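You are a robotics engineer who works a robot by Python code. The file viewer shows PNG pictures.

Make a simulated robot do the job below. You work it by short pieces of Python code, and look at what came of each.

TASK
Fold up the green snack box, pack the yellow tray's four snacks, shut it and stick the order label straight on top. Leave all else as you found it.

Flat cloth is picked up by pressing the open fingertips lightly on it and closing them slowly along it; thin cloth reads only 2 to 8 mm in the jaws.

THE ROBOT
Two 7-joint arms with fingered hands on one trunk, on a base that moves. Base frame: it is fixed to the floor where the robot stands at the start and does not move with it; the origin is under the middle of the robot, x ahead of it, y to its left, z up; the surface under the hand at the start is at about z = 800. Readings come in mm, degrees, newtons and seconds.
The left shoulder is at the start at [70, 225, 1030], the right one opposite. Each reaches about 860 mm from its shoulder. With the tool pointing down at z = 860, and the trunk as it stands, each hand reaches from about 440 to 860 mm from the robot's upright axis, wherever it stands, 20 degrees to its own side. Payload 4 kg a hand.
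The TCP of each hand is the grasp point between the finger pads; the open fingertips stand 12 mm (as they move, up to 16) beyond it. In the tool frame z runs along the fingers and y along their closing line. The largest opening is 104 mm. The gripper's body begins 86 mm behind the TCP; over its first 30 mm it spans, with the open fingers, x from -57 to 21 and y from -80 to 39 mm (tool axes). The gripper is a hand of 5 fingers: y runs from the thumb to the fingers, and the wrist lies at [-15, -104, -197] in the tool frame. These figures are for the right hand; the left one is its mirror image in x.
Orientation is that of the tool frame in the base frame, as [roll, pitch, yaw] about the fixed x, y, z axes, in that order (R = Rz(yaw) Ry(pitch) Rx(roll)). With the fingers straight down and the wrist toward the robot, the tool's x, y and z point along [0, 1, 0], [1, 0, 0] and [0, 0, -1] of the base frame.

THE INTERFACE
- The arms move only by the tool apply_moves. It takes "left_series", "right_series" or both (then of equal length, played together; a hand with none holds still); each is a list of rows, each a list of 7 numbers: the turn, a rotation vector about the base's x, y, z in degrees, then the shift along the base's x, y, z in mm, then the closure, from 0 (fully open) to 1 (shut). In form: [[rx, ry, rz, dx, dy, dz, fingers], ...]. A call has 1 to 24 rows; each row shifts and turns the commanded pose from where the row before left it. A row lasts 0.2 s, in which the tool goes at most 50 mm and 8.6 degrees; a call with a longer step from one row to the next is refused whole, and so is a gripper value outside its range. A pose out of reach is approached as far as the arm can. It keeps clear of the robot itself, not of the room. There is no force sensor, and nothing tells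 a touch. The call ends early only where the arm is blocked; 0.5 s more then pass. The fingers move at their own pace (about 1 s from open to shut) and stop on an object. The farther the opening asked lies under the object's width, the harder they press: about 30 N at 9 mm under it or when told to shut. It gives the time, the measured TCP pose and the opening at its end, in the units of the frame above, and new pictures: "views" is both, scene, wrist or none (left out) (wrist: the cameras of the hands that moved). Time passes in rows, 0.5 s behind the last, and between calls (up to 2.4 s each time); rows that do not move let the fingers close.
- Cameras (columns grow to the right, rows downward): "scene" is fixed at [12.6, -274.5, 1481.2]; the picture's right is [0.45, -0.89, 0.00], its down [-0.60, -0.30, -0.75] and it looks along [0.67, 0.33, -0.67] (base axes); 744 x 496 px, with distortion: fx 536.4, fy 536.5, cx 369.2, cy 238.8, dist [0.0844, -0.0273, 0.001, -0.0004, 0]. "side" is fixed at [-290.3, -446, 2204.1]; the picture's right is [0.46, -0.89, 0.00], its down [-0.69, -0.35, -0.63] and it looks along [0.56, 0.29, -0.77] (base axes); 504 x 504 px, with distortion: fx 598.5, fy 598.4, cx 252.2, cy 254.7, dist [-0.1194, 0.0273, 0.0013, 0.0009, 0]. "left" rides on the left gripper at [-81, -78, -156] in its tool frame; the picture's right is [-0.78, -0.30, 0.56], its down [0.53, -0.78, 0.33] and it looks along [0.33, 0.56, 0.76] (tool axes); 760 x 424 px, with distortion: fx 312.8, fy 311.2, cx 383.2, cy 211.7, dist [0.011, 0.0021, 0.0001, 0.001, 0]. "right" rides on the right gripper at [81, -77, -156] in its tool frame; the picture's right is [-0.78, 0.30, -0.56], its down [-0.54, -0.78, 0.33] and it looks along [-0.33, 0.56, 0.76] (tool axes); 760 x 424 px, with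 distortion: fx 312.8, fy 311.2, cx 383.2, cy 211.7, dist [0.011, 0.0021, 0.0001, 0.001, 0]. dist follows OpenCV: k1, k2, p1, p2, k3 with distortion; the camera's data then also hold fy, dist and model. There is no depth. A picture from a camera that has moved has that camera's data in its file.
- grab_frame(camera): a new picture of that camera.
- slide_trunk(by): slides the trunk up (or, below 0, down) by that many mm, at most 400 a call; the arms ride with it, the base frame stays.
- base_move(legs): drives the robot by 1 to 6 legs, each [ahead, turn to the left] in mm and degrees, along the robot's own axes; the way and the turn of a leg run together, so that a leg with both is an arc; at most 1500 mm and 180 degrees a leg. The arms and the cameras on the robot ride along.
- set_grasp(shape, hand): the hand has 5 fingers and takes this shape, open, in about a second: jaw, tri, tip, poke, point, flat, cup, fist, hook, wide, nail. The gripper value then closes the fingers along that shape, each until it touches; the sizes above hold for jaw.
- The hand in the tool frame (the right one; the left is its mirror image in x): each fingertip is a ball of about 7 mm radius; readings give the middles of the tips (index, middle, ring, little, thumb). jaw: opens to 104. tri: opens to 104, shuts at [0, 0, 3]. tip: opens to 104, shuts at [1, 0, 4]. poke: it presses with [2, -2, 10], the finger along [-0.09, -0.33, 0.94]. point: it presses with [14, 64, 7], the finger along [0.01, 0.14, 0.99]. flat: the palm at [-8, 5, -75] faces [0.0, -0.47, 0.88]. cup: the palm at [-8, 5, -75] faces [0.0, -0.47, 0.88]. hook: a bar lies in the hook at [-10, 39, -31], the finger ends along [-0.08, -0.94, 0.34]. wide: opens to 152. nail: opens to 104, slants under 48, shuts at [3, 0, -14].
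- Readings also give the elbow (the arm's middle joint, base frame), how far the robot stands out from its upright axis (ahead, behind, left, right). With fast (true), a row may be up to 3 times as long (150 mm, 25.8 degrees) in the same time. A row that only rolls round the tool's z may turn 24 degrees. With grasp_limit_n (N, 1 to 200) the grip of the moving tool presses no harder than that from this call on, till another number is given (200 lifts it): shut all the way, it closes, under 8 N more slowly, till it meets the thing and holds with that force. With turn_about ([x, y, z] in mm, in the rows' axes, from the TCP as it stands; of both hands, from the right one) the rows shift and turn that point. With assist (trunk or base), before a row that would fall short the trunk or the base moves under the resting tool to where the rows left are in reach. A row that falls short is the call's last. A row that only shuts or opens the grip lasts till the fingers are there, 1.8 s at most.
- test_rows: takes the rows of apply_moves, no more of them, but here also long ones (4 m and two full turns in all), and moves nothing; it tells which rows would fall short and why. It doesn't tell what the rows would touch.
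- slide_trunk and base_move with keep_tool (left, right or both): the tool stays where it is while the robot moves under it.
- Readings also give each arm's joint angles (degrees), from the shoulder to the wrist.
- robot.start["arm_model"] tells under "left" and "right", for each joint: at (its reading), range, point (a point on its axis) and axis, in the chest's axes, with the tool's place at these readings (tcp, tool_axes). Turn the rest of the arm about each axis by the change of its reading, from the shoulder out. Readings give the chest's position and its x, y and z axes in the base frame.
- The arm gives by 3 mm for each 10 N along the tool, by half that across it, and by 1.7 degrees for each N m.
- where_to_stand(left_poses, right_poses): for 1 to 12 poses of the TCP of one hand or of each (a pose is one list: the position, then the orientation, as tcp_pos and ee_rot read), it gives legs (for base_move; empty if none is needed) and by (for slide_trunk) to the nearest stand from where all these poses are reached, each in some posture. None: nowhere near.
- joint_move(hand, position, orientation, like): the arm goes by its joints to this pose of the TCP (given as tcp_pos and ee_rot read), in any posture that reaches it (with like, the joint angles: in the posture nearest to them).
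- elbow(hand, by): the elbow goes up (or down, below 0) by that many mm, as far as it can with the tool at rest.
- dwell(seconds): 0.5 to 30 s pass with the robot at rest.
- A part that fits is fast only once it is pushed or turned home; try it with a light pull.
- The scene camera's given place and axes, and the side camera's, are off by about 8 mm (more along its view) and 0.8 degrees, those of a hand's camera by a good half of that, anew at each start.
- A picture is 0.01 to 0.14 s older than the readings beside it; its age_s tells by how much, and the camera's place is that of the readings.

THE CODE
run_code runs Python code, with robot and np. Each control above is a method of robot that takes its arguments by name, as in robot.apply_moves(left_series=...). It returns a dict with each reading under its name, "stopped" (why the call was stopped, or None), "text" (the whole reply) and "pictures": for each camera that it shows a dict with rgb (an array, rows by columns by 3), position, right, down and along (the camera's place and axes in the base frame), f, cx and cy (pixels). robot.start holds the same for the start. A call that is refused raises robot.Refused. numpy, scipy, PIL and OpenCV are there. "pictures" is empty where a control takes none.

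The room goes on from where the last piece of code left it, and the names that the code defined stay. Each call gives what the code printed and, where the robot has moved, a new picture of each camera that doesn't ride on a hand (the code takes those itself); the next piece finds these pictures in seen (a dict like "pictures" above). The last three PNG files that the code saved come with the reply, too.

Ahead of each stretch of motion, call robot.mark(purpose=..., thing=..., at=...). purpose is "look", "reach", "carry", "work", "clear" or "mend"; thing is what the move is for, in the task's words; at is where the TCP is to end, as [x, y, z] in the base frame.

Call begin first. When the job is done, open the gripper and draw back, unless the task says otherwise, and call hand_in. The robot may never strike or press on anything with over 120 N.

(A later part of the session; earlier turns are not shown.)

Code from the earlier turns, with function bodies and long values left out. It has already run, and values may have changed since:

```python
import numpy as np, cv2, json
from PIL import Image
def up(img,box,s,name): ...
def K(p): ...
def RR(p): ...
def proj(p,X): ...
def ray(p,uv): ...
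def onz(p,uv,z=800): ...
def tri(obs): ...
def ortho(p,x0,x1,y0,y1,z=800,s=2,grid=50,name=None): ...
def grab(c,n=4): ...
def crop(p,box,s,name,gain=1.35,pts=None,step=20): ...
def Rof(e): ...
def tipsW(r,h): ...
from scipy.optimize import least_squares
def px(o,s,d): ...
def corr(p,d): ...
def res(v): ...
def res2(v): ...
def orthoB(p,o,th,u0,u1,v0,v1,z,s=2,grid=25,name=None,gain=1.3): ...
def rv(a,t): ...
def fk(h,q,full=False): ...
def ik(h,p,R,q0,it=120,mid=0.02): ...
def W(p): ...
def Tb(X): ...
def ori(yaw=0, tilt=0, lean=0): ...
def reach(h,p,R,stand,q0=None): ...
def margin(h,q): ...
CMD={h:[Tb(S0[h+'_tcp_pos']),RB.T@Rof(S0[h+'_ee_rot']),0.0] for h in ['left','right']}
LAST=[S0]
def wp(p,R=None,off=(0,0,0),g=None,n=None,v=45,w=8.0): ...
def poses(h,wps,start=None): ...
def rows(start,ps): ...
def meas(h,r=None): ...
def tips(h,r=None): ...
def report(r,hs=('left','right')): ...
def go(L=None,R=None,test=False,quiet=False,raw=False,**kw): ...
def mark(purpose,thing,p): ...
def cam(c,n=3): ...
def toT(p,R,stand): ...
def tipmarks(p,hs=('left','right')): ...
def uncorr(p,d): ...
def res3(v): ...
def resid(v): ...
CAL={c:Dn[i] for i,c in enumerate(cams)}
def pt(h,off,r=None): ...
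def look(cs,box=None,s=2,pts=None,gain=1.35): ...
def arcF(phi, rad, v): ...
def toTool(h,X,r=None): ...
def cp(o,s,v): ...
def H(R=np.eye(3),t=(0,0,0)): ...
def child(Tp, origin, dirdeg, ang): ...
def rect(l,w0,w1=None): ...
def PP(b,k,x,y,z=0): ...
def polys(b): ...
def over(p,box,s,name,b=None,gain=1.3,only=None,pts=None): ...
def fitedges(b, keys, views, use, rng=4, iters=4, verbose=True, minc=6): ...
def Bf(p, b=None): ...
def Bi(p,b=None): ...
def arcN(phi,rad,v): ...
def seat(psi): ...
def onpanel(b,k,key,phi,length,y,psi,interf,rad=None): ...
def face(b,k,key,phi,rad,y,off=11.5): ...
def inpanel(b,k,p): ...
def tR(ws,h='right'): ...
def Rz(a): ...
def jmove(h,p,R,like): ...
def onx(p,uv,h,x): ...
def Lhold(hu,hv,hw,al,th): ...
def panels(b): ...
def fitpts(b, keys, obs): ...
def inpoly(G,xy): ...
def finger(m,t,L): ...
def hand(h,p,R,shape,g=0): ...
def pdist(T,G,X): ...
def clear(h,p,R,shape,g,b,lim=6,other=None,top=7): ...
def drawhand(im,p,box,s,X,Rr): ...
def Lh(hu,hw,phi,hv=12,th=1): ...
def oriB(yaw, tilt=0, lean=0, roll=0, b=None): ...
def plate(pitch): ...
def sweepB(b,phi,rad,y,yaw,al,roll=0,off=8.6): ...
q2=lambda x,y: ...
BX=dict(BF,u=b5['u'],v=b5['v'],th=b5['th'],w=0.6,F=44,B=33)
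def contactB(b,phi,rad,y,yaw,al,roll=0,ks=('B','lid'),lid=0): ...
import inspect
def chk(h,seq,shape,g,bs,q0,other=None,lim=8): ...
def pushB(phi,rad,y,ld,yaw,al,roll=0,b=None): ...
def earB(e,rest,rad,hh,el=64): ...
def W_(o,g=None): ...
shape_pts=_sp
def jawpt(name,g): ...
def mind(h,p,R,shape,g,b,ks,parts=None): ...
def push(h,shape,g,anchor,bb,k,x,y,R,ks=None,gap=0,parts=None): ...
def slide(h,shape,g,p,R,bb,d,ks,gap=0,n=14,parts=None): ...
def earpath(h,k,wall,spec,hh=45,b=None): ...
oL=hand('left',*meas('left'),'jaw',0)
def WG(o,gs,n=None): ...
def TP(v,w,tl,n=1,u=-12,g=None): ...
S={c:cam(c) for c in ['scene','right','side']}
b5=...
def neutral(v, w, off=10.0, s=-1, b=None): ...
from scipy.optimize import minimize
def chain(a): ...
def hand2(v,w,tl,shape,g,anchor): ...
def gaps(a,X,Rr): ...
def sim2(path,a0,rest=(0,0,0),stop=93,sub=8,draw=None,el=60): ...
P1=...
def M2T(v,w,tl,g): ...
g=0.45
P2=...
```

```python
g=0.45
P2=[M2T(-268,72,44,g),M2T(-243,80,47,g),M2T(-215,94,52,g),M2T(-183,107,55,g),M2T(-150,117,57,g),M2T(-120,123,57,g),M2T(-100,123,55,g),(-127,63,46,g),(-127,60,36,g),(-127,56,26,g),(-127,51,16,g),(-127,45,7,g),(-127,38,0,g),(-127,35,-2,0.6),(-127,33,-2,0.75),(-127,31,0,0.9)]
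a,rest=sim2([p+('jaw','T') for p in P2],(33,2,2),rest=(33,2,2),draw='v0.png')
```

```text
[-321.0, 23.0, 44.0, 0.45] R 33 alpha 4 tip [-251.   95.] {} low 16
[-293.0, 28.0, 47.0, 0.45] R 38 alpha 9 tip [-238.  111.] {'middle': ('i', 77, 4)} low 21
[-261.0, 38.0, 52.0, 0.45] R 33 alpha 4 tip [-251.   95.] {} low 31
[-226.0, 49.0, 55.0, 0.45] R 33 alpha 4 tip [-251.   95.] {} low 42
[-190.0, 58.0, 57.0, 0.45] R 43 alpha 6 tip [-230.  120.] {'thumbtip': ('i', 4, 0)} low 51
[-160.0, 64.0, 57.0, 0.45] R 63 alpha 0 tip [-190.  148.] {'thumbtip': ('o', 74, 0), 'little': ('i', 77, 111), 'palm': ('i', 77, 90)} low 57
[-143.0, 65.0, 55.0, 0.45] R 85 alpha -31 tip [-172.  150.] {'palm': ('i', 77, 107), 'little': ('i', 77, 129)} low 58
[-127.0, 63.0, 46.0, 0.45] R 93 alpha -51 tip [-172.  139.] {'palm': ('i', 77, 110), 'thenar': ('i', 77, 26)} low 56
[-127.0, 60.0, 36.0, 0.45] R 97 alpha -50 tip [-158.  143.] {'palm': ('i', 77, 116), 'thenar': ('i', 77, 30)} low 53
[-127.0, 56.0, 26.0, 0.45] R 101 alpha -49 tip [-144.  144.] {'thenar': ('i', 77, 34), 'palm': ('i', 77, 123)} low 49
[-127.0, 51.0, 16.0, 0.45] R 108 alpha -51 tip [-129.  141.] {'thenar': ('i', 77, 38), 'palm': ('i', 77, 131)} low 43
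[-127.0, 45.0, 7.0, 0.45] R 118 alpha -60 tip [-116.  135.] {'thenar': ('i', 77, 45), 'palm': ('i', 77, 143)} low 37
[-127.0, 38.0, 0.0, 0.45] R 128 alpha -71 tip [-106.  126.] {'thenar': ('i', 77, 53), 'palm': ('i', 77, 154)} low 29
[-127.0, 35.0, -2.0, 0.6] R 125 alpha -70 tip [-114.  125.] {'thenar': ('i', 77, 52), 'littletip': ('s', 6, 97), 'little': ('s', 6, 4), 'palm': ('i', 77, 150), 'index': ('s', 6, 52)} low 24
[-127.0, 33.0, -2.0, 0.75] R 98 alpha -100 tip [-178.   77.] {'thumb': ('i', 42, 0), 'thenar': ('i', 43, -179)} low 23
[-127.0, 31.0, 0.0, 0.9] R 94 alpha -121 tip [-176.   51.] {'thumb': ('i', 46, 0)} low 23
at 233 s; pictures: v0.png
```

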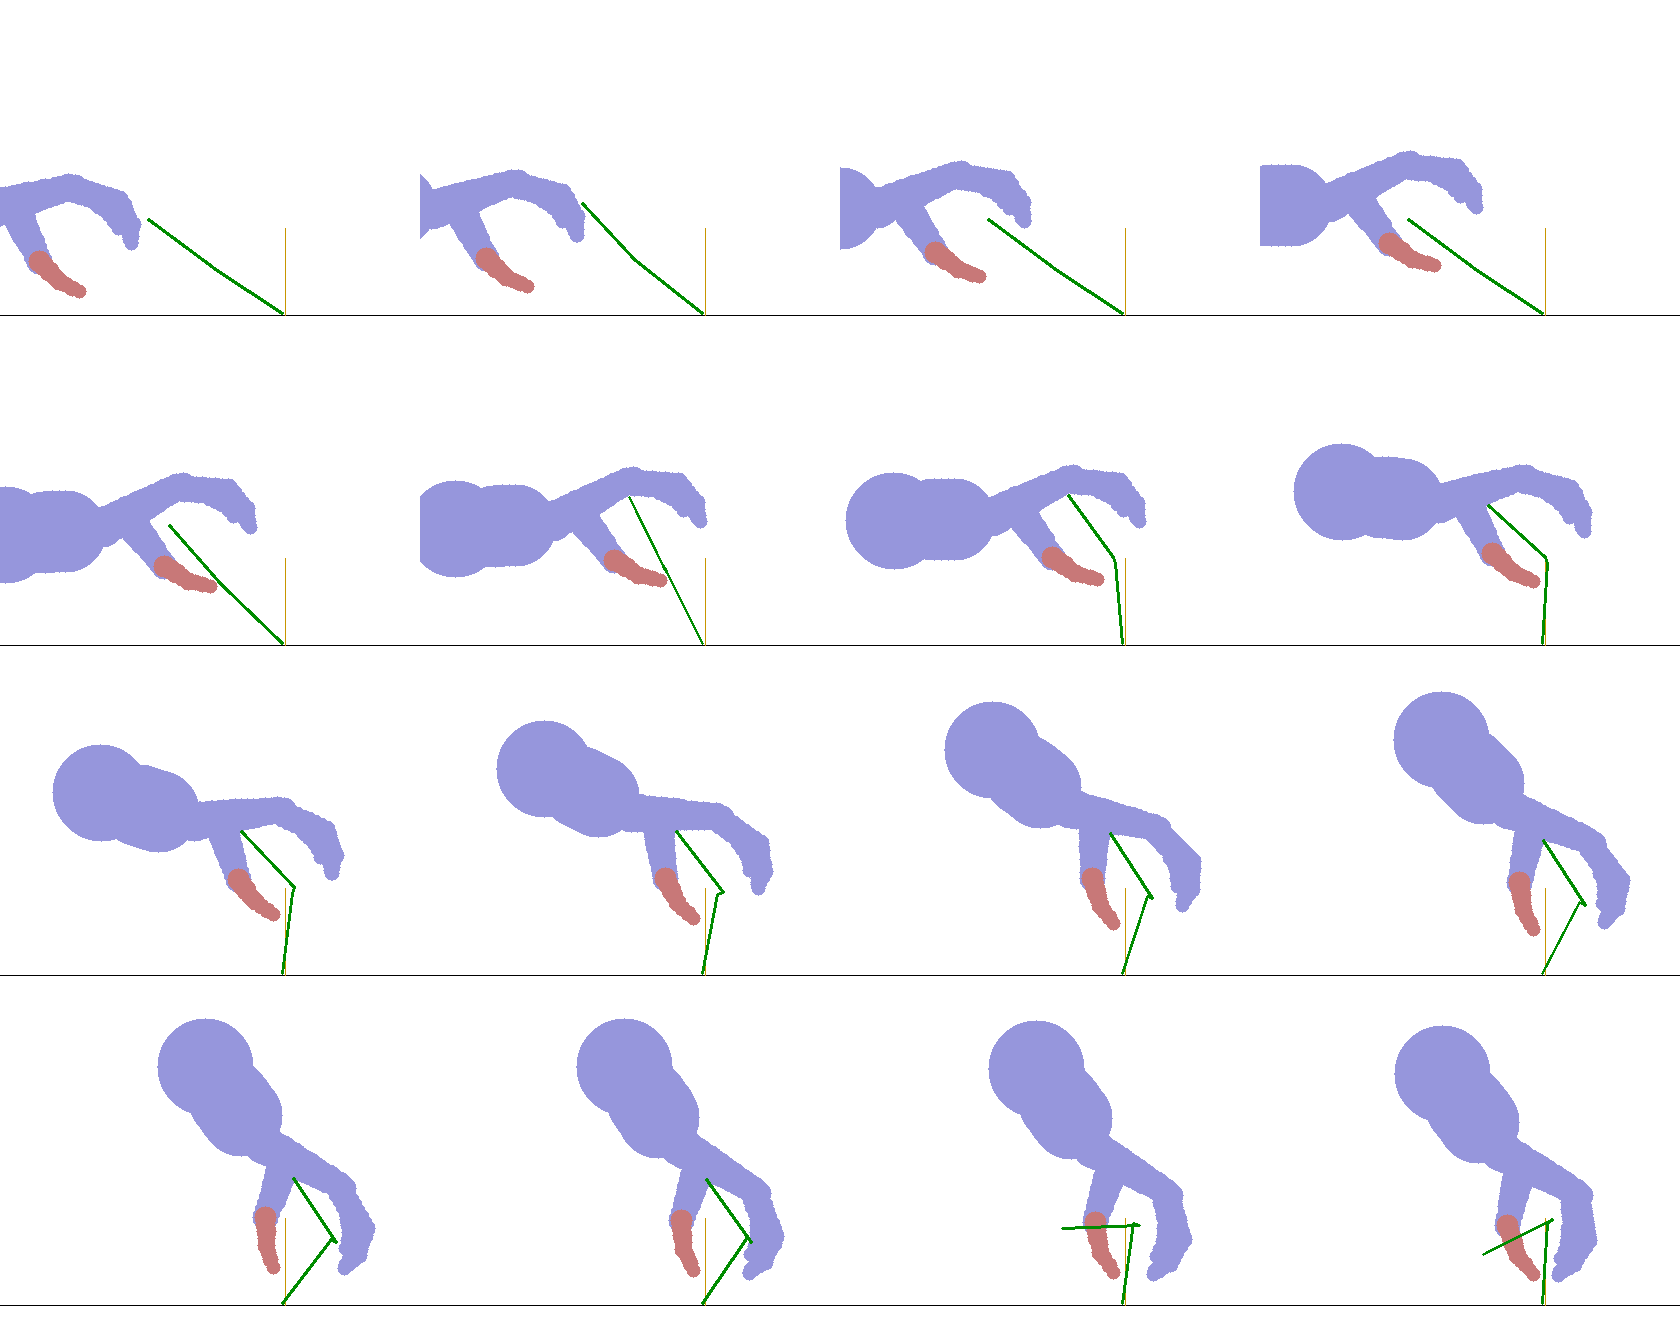

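```python
src=inspect.getsource(sim2).replace("bounds=[(x-7,x+7) for x in a]).x","bounds=[(x-1.2,x+1.2) for x in a]).x").replace("sub=8","sub=26")
exec(src)
import time; t0=time.time()
a,rest=sim2([p+('jaw','T') for p in P2],(33,2,2),rest=(33,2,2),draw='v0.png'); print(time.time()-t0)
```

```text
[-321.0, 23.0, 44.0, 0.45] R 33 alpha 4 tip [-251.   95.] {} low 16
[-293.0, 28.0, 47.0, 0.45] R 38 alpha 9 tip [-238.  111.] {'middle': ('i', 77, 4)} low 21
[-261.0, 38.0, 52.0, 0.45] R 45 alpha 15 tip [-215.  131.] {'middletip': ('i', 62, 0), 'middle': ('i', 62, 0)} low 31
[-226.0, 49.0, 55.0, 0.45] R 55 alpha 26 tip [-179.  149.] {'middletip': ('i', 55, 0), 'middle': ('i', 55, 0)} low 42
[-190.0, 58.0, 57.0, 0.45] R 70 alpha 29 tip [-134.  159.] {'middletip': ('i', 33, 0), 'indextip': ('i', 33, 0)} low 51
[-160.0, 64.0, 57.0, 0.45] R 80 alpha 40 tip [-91. 153.] {'middletip': ('i', 37, 0), 'indextip': ('i', 37, 0)} low 57
[-143.0, 65.0, 55.0, 0.45] R 85 alpha 50 tip [-69. 142.] {'middletip': ('i', 41, 0), 'indextip': ('i', 41, 0)} low 58
[-127.0, 63.0, 46.0, 0.45] R 90 alpha 66 tip [-43. 118.] {'middletip': ('i', 45, 0), 'thumbtip': ('o', 61, 0), 'indextip': ('i', 44, 0)} low 56
[-127.0, 60.0, 36.0, 0.45] R 91 alpha 83 tip [-36.  95.] {'middletip': ('i', 46, 0), 'thumbtip': ('o', 58, 0), 'indextip': ('i', 45, 0)} low 53
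[-127.0, 56.0, 26.0, 0.45] R 91 alpha 100 tip [-36.  72.] {'middletip': ('i', 49, 0), 'thumbtip': ('o', 54, 0), 'indextip': ('i', 49, 0)} low 49
[-127.0, 51.0, 16.0, 0.45] R 91 alpha 115 tip [-42.  52.] {'middletip': ('i', 55, 0), 'thumbtip': ('o', 48, 0), 'indextip': ('i', 55, 0)} low 43
[-127.0, 45.0, 7.0, 0.45] R 91 alpha 128 tip [-51.  36.] {'thumbtip': ('o', 42, 0), 'middletip': ('i', 63, 0), 'indextip': ('i', 63, 0)} low 37
[-127.0, 38.0, 0.0, 0.45] R 91 alpha 137 tip [-59.  26.] {'thumbtip': ('o', 35, 0), 'middletip': ('i', 71, 0), 'indextip': ('i', 71, 0)} low 29
[-127.0, 35.0, -2.0, 0.6] R 91 alpha 149 tip [-72.  15.] {'thumbtip': ('o', 32, 0), 'middletip': ('i', 63, 0), 'indextip': ('i', 63, 0)} low 24
[-127.0, 33.0, -2.0, 0.75] R 90 alpha 163 tip [-89.   7.] {'thumbtip': ('o', 30, 0), 'middletip': ('i', 55, 0), 'indextip': ('i', 55, 0)} low 23
[-127.0, 31.0, 0.0, 0.9] R 90 alpha 179 tip [-110.    2.] {'thumbtip': ('o', 28, 0), 'middletip': ('i', 49, 0), 'indextip': ('i', 49, 0)} low 23
42.31387686729431
at 233 s; pictures: v0.png
```

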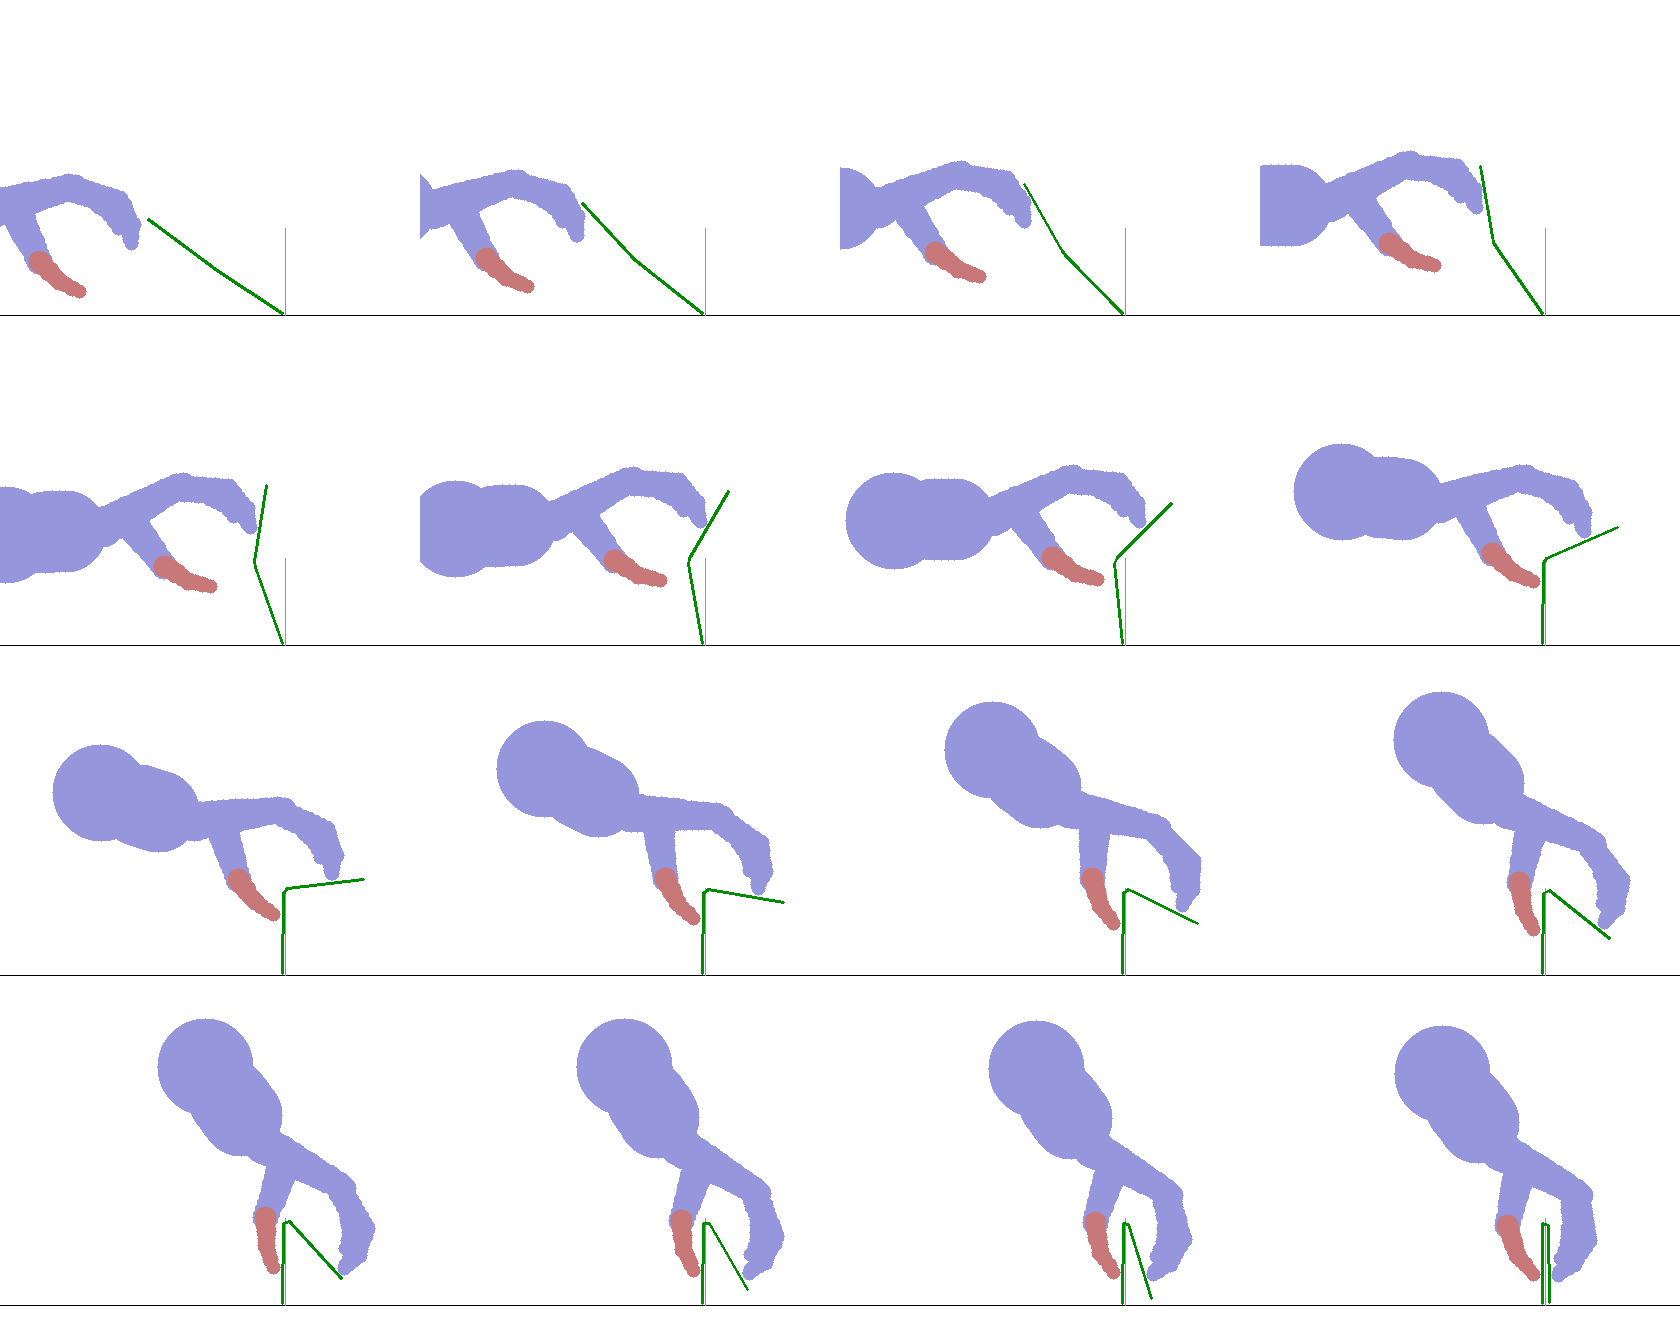

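```python
ws=[TP(-255,62,12),TP(-247,67,12),TP(-240,70,13),TP(-230,73,15),TP(-219,76,18)]
mark('work','right side flap of the green snack box',poses('right',ws)[-1][0])
r=go(R=ws,views='wrist'); p1=corr(r['pictures']['right'],CAL['right'])
print([Bi(t).round(1) for t in tips('right')[[0,4]]])
over(p1,(200,20,560,424),3,'v1.png',None,gain=1.2,pts=tips('right')[[0,4]])
```

```text
t235.1 right tcp [ 105.6 -115.8   71.2] err [ 2.3 -0.   0.7] rot [-0.2  0.1 -0.2] w 45.5 q [53, 43, -55, 86, 112, -68, -65] elb [   7. -503.  206.] chest 1149.1
    tips [[94.9, -93.6, 93.4], [121.9, -129.1, 114.9], [118.9, -146.2, 76.6]] tool [[0.5, 30.3, -13.5], [-9.1, -4.5, -47.4], [0.7, -29.9, -15.3]]
[array([ -11.7, -162.5,   93.4]), array([ -12.2, -220.3,   76.6])]
at 236 s; pictures: scene, side, v1.png
```

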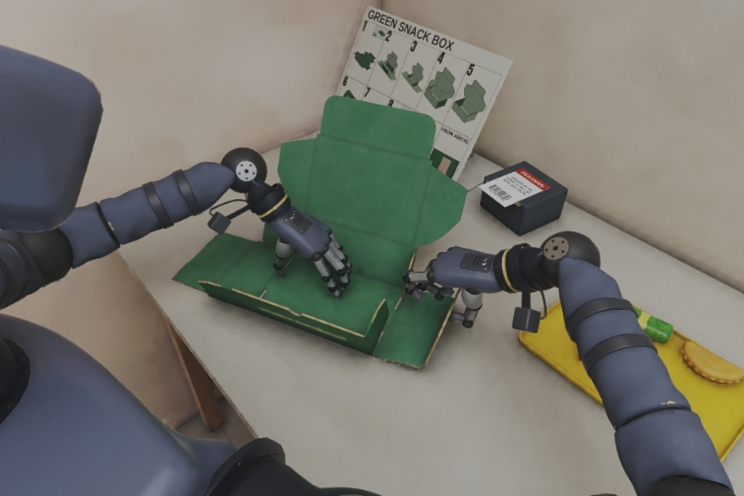

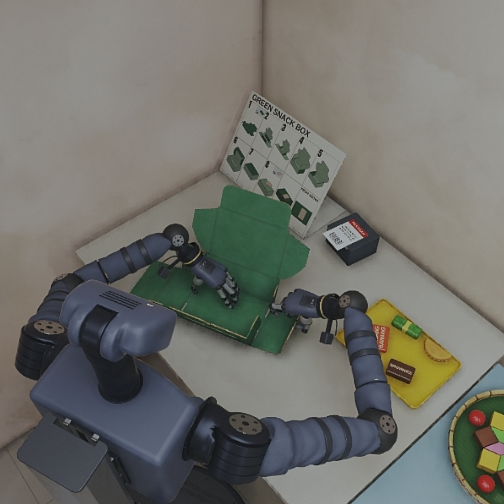

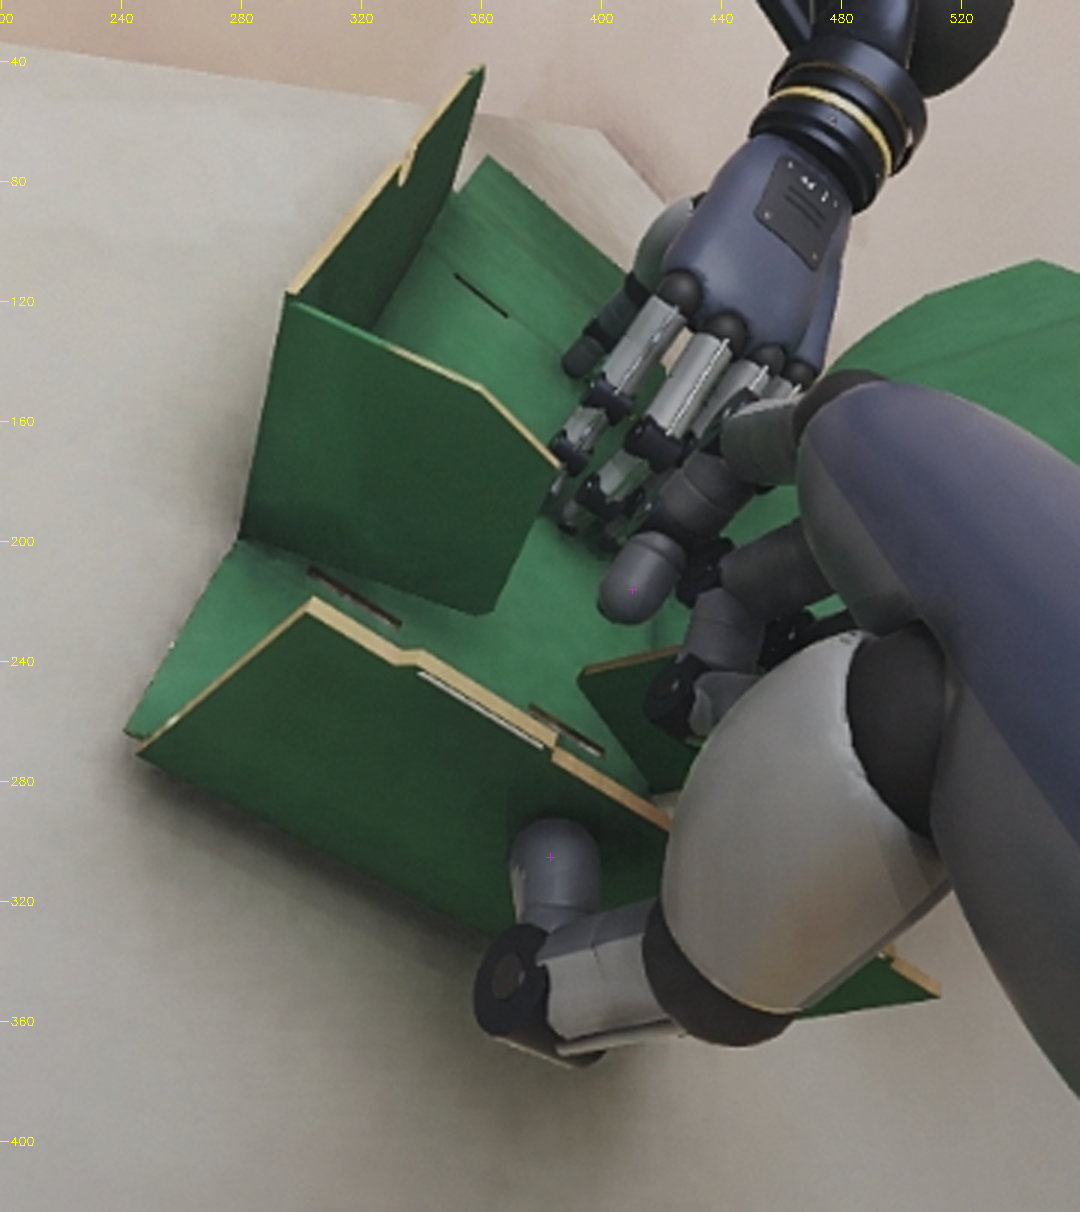

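```python
S={c:cam(c) for c in ['scene','right','side','left']}
obs=[(S['right'],'Ri',76,None,None)]
T_,G_=panels(BX); print(G_['Ri'][:3], Bi(PP(BX,'Ri',76,-71)).round(0), Bi(PP(BX,'R',80,-78)).round(0))
o_=(200,20)
obs=[(S['right'],'Ri',76,-71,cp(o_,3,(312,606))),(S['right'],'Ri',0,-74,cp(o_,3,(140,750))),(S['right'],'R',80,-78,cp(o_,3,(126,732))),(S['right'],'R',0,-78,cp(o_,3,(238,540))),(S['right'],'Ri',76,71,cp(o_,3,(938,990))),(S['right'],'Ri',79,-27,cp(o_,3,(555,742)))]
b5=fitpts(dict(BX,R=8,Rs=36,Ri=36),['R','Rs','Ri'],obs)
print(inpanel(b5,'Ri',tips('right')[4]).round(1))
over(S['right'],(200,20,560,424),3,'v1.png',b5,gain=1.2,only=['R','Rs','Ri','FR','BR'])
over(S['scene'],(340,240,510,390),7,'v0.png',b5,only=['R','Rs','Ri'])
over(S['left'],(200,0,440,140),5,'v2.png',b5,only=['R','Rs','Ri'])
```

```text
[[  0. -74.]
 [ 76. -71.]
 [ 76. -55.]] [ -71. -280.    2.] [ -78. -198.    2.]
{'R': 9.4, 'Rs': 26.9, 'Ri': 43.0} 1.8
[ 60.6 -12.2  -7.9]
at 242 s; pictures: v1.png, v0.png, v2.png
```

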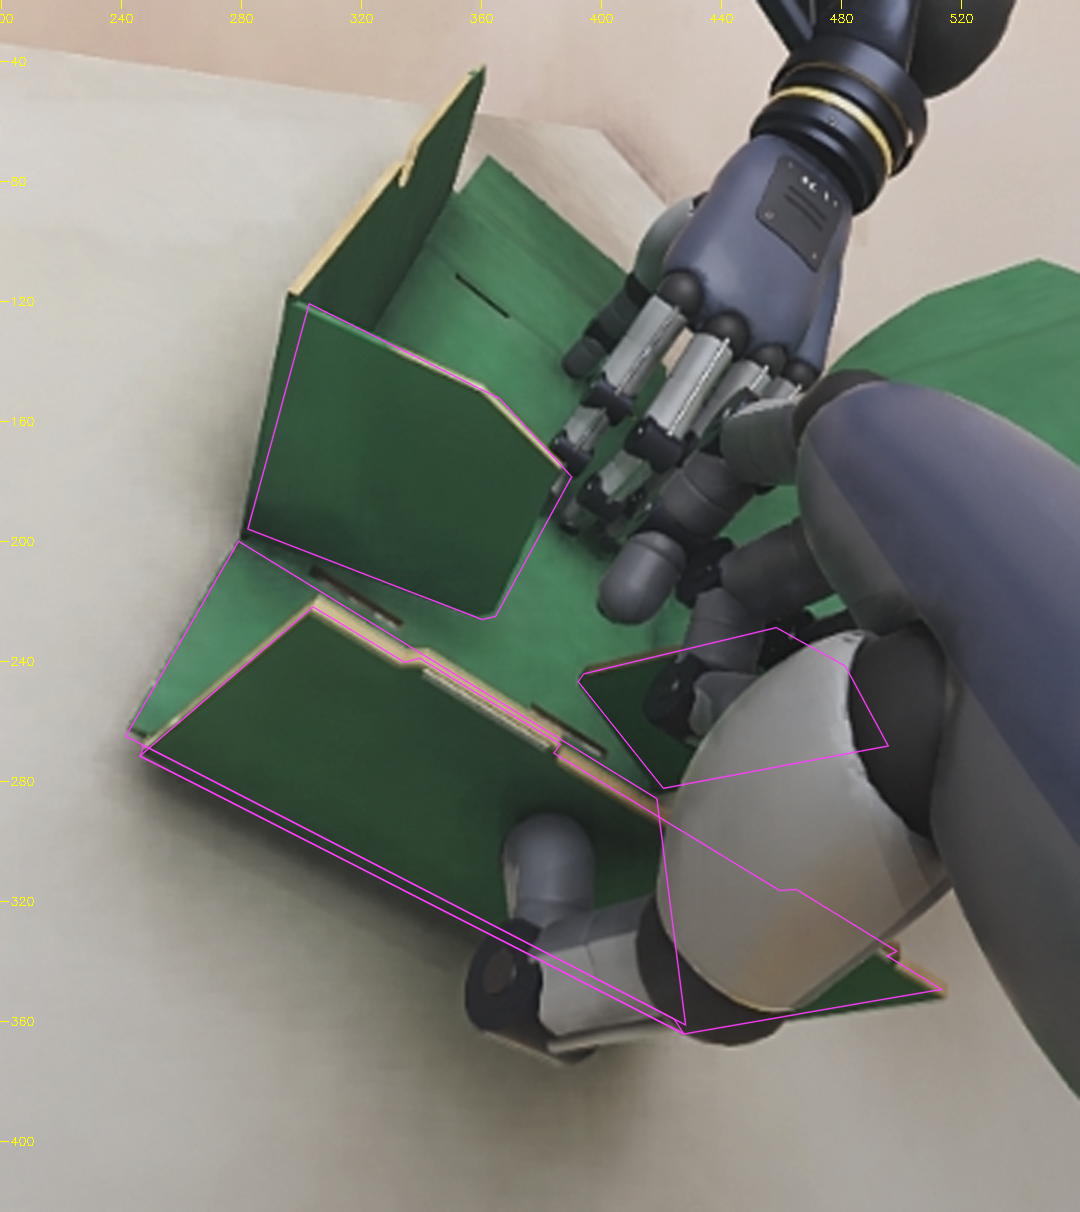

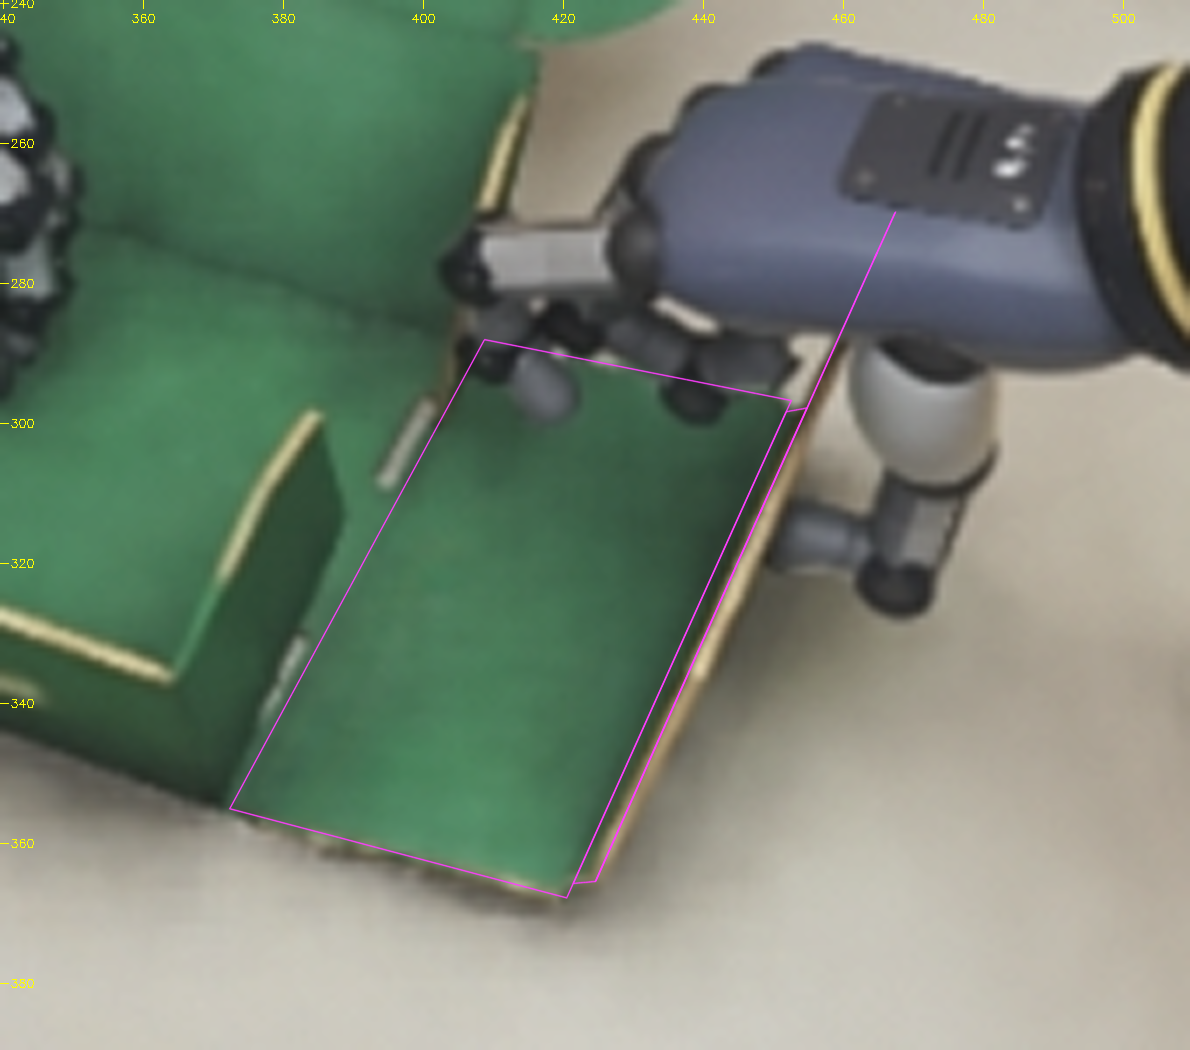

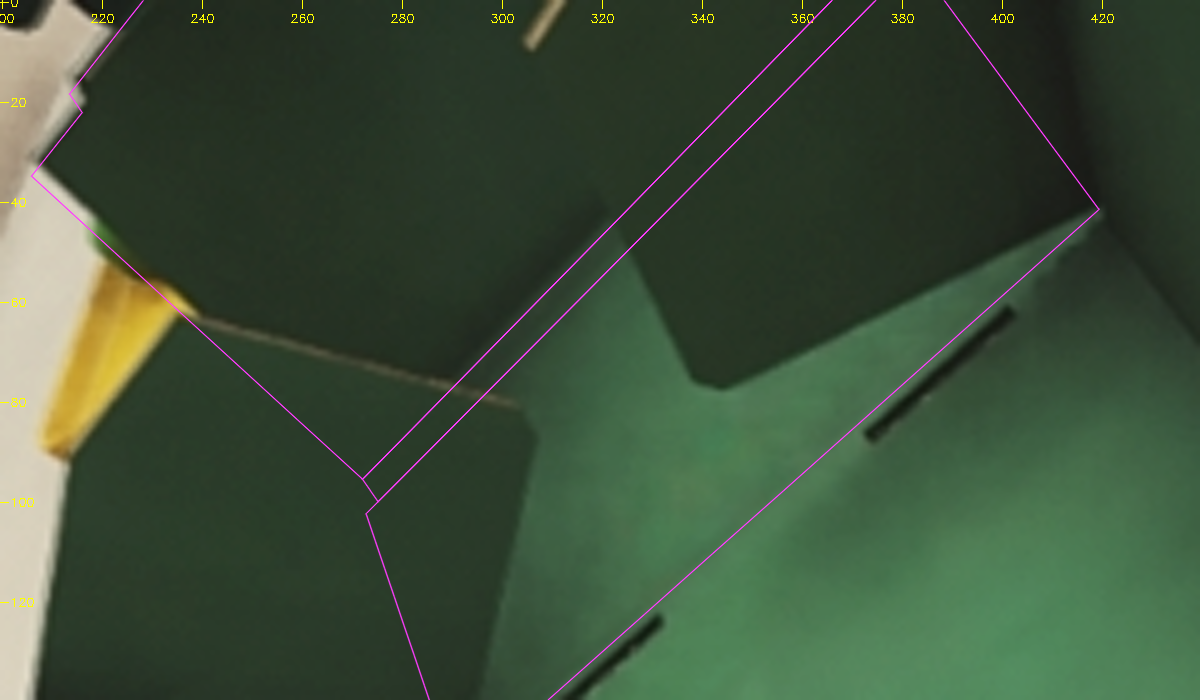

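```python
mark('work','right side flap of the green snack box',CMD['right'][0])
r=robot.set_grasp(shape='jaw',hand='right'); CMD['right'][2]=0; report(r,['right'])
print([Bi(t).round(1) for t in tips('right')[[0,4]]])
S={c:cam(c) for c in ['scene','right']}
over(S['right'],(200,20,560,424),3,'v1.png',b5,gain=1.2,only=['R','Rs','Ri'])
over(S['scene'],(340,240,510,390),7,'v0.png',b5,only=['R','Rs','Ri'])
```

```text
t243.8 right tcp [ 105.1 -116.9   69.5] err [ 1.8 -1.1 -1. ] rot [-0.2  0.1 -0.2] w 96.6 q [53, 43, -55, 86, 112, -68, -65] elb [   3. -505.  203.] chest 1149.1
    tips [[76.8, -69.9, 84.1], [93.6, -65.9, 81.8], [129.8, -168.0, 49.7]] tool [[6.1, 56.4, 2.9], [-10.9, 52.5, 4.0], [-1.1, -60.0, 1.4]]
[array([ -18.1, -133.4,   84.1]), array([ -11.5, -244.6,   49.7])]
at 247 s; pictures: scene, side, v1.png, v0.png
```

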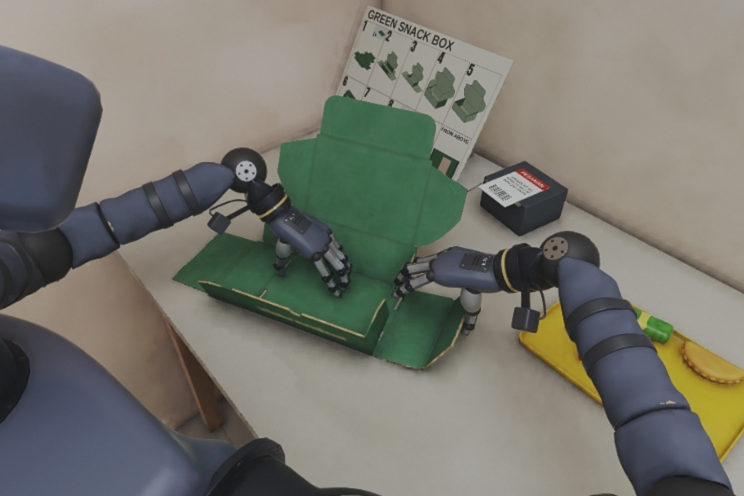

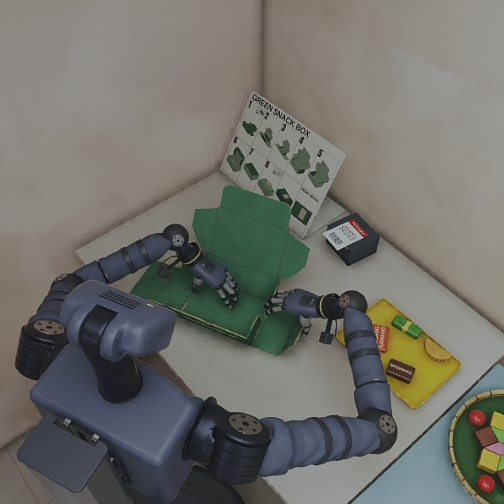

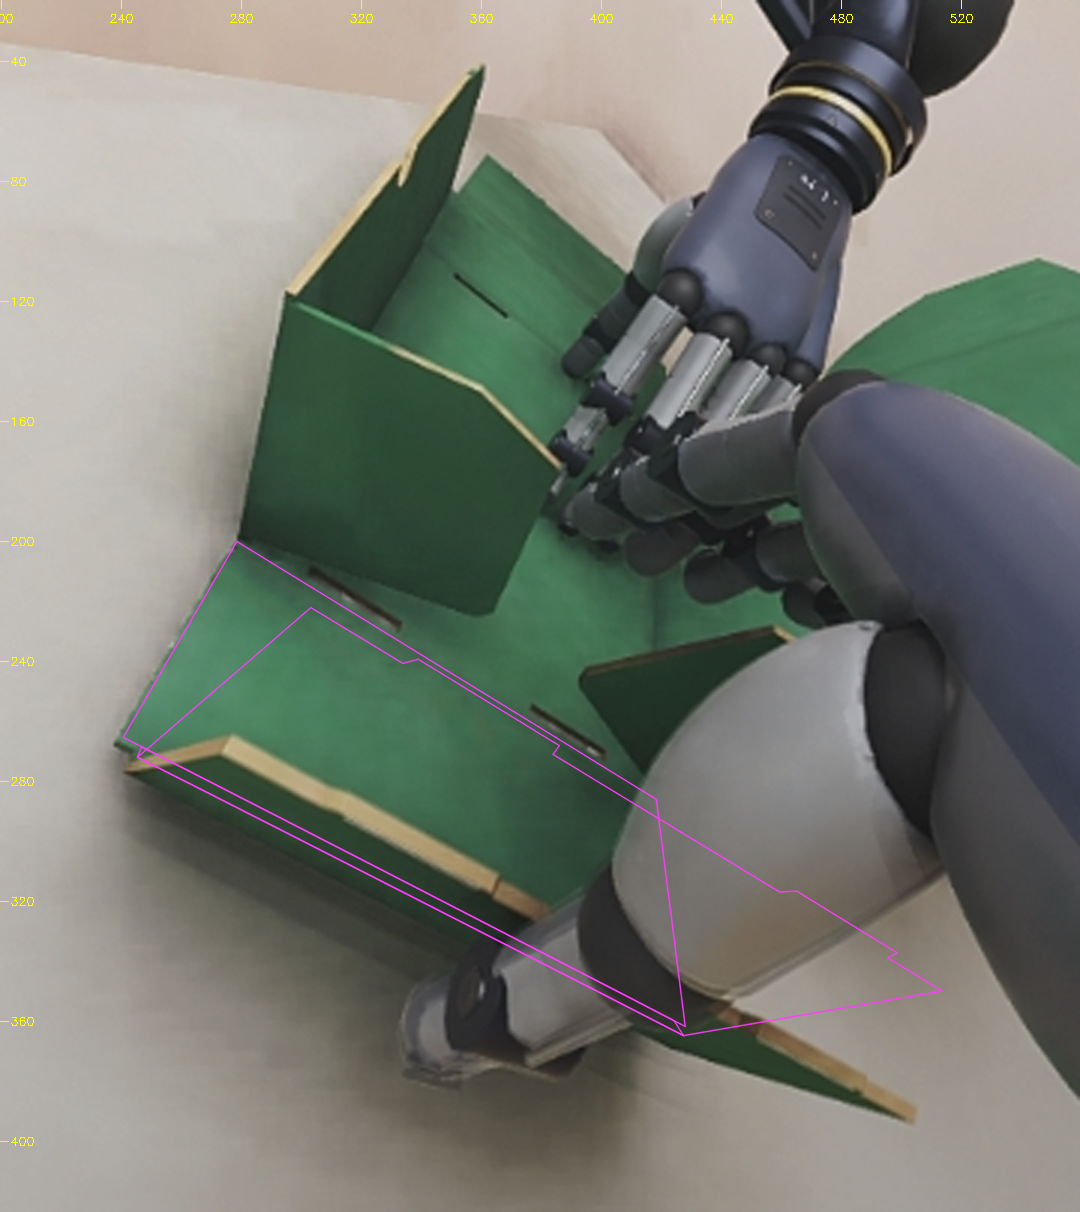

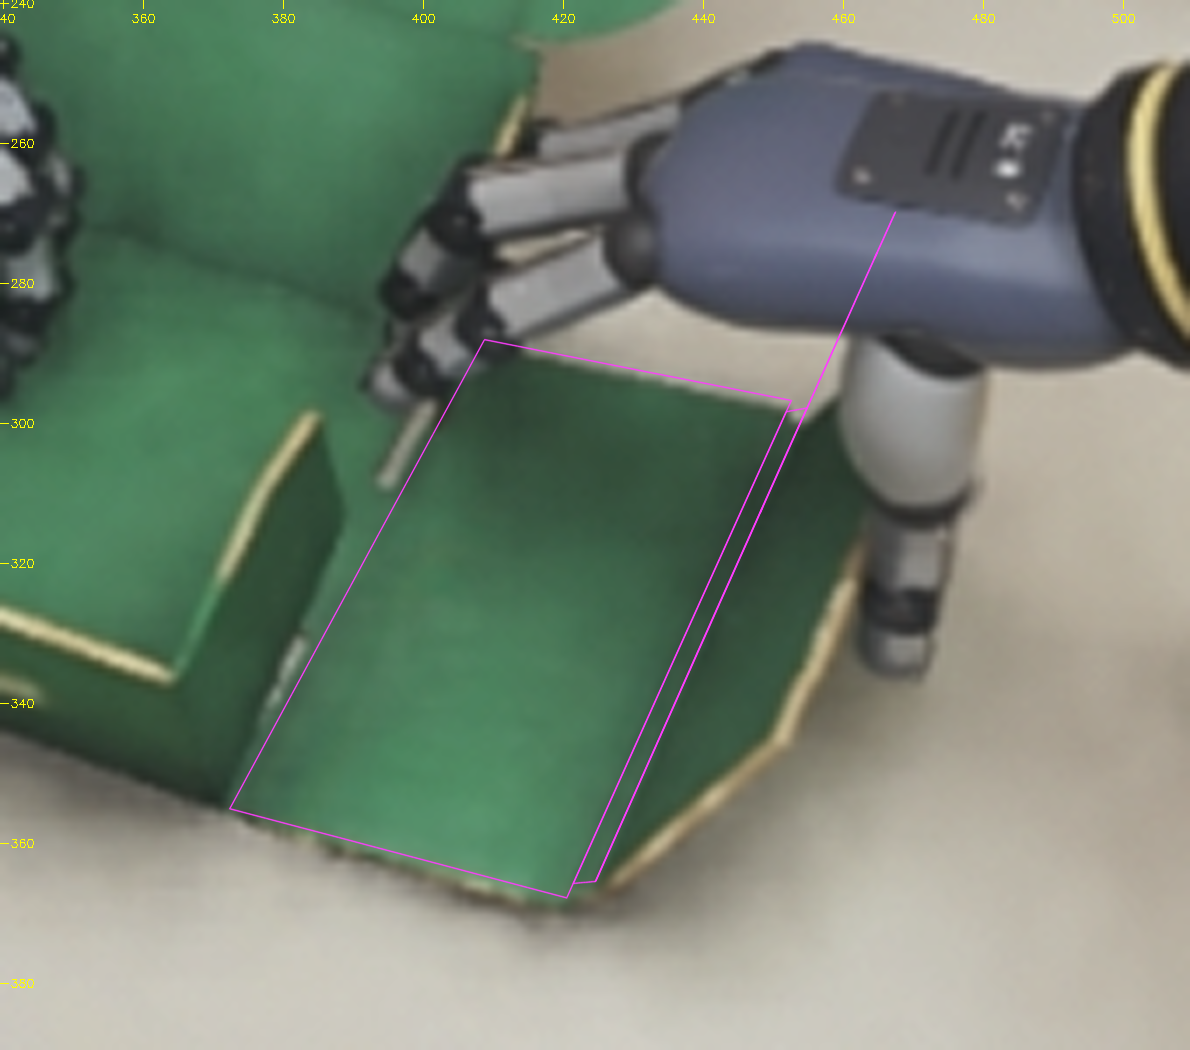

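```python
KT=np.array([1,0.3,0.3])
src2=src.replace("0.5*((x-rest)**2).sum()","0.5*(KT*(x-rest)**2).sum()").replace("sub=26","sub=18"); exec(src2)
P1=[(-244,50,18,0),(-236,30,33,0),(-222,12,45,0),(-208,9,50,0),(-198,13,51,0),(-190,25,47,0),(-180,43,40,0),(-165,60,34,0),(-146,72,30,0),(-133,76,28,0),(-123,76,27,0)]
a,rest=sim2([p+('jaw','T') for p in P1],(9,27,27),rest=(3,3,3),draw='v0.png')
def TQ(v,w,tl,g=0,u=-7,n=None,yaw=90,an='T',s=1): return wp(Bf((u,s*v,w)),oriB(s*yaw,tl),off=jawpt(an,g)*[s,1,1],g=g,n=n,v=48,w=8.4)
ws=[TQ(*p) for p in P1[1:]]; pp=poses('right',ws)
bn=dict(BX,R=180,Rs=0,Ri=0,w=1.2)
chk('right',[(p,R) for p,R,g in pp],'jaw',0,[dict(BX,R=-60)]*len(pp),LAST[0]['right_joint angles'],oL,lim=12)
tR(ws)
```

```text
[-244.0, 50.0, 18.0, 0.0] R 12 alpha 50 tip [-237.   90.] {'thumb': ('i', 77, 15)} low 43
[-236.0, 30.0, 33.0, 0.0] R 12 alpha 47 tip [-240.   89.] {'thenar': ('i', 77, 15)} low 23
[-222.0, 12.0, 45.0, 0.0] R 12 alpha 44 tip [-243.   87.] {'thenar': ('i', 77, 10)} low 5
[-208.0, 9.0, 50.0, 0.0] R 13 alpha 48 tip [-239.   90.] {'thenar': ('i', 77, 16)} low 2
[-198.0, 13.0, 51.0, 0.0] R 17 alpha 48 tip [-232.   98.] {'thenar': ('i', 75, 0), 'thumbtip': ('s', 6, 6)} low 6
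[-190.0, 25.0, 47.0, 0.0] R 28 alpha 42 tip [-219.  116.] {'thumbtip': ('s', 2, 0), 'thenar': ('i', 77, 1), 'palm': ('i', 77, 82)} low 18
[-180.0, 43.0, 40.0, 0.0] R 43 alpha 33 tip [-198.  136.] {'thumbtip': ('s', 2, 0), 'thenar': ('i', 77, 4)} low 36
[-165.0, 60.0, 34.0, 0.0] R 59 alpha 22 tip [-173.  152.] {'thumbtip': ('o', 80, 1), 'thenar': ('i', 74, 0)} low 53
[-146.0, 72.0, 30.0, 0.0] R 76 alpha 8 tip [-147.  162.] {'thumbtip': ('o', 75, 0), 'thenar': ('i', 77, 1)} low 65
[-133.0, 76.0, 28.0, 0.0] R 86 alpha 6 tip [-121.  165.] {'thumbtip': ('o', 75, 0)} low 69
[-123.0, 76.0, 27.0, 0.0] R 94 alpha 6 tip [-99. 164.] {'thumbtip': ('o', 73, 0)} low 69
[ -10. -186.   68.] q [49, 42, -51, 83, 118, -67, -73] 0.0 0.0 
[  -7. -187.   64.] q [45, 41, -48, 79, 125, -69, -80] 0.0 0.0 
[  -7. -184.   60.] q [42, 39, -45, 75, 129, -70, -85] 0.0 0.0 
[  -7. -181.   55.] q [40, 37, -43, 71, 133, -72, -91] 0.0 0.0 thumbtip/table:5
[  -7. -171.   56.] q [38, 35, -41, 69, 136, -74, -94] 0.0 0.0 thumbtip/table:2
[  -7. -162.   60.] q [38, 34, -41, 70, 137, -73, -93] 0.1 0.0 thumbtip/table:6
[  -7. -151.   70.] q [40, 35, -43, 74, 133, -69, -89] 0.0 0.0 
[  -7. -136.   83.] q [44, 37, -48, 80, 128, -64, -80] 0.0 0.0 
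[  -7. -117.   95.] q [49, 36, -52, 84, 122, -61, -72] 0.0 0.0 
[ -7. -95. 103.] q [53, 35, -56, 86, 117, -59, -65] 0.0 0.0 
[ -7. -81. 106.] q [55, 34, -57, 86, 114, -58, -62] 0.0 0.0 
[ -7. -71. 105.] q [56, 32, -59, 86, 113, -58, -60] 0.1 0.0 thumbtip/FR:8
every row is in reach
at 249 s; pictures: scene, side, v0.png
```

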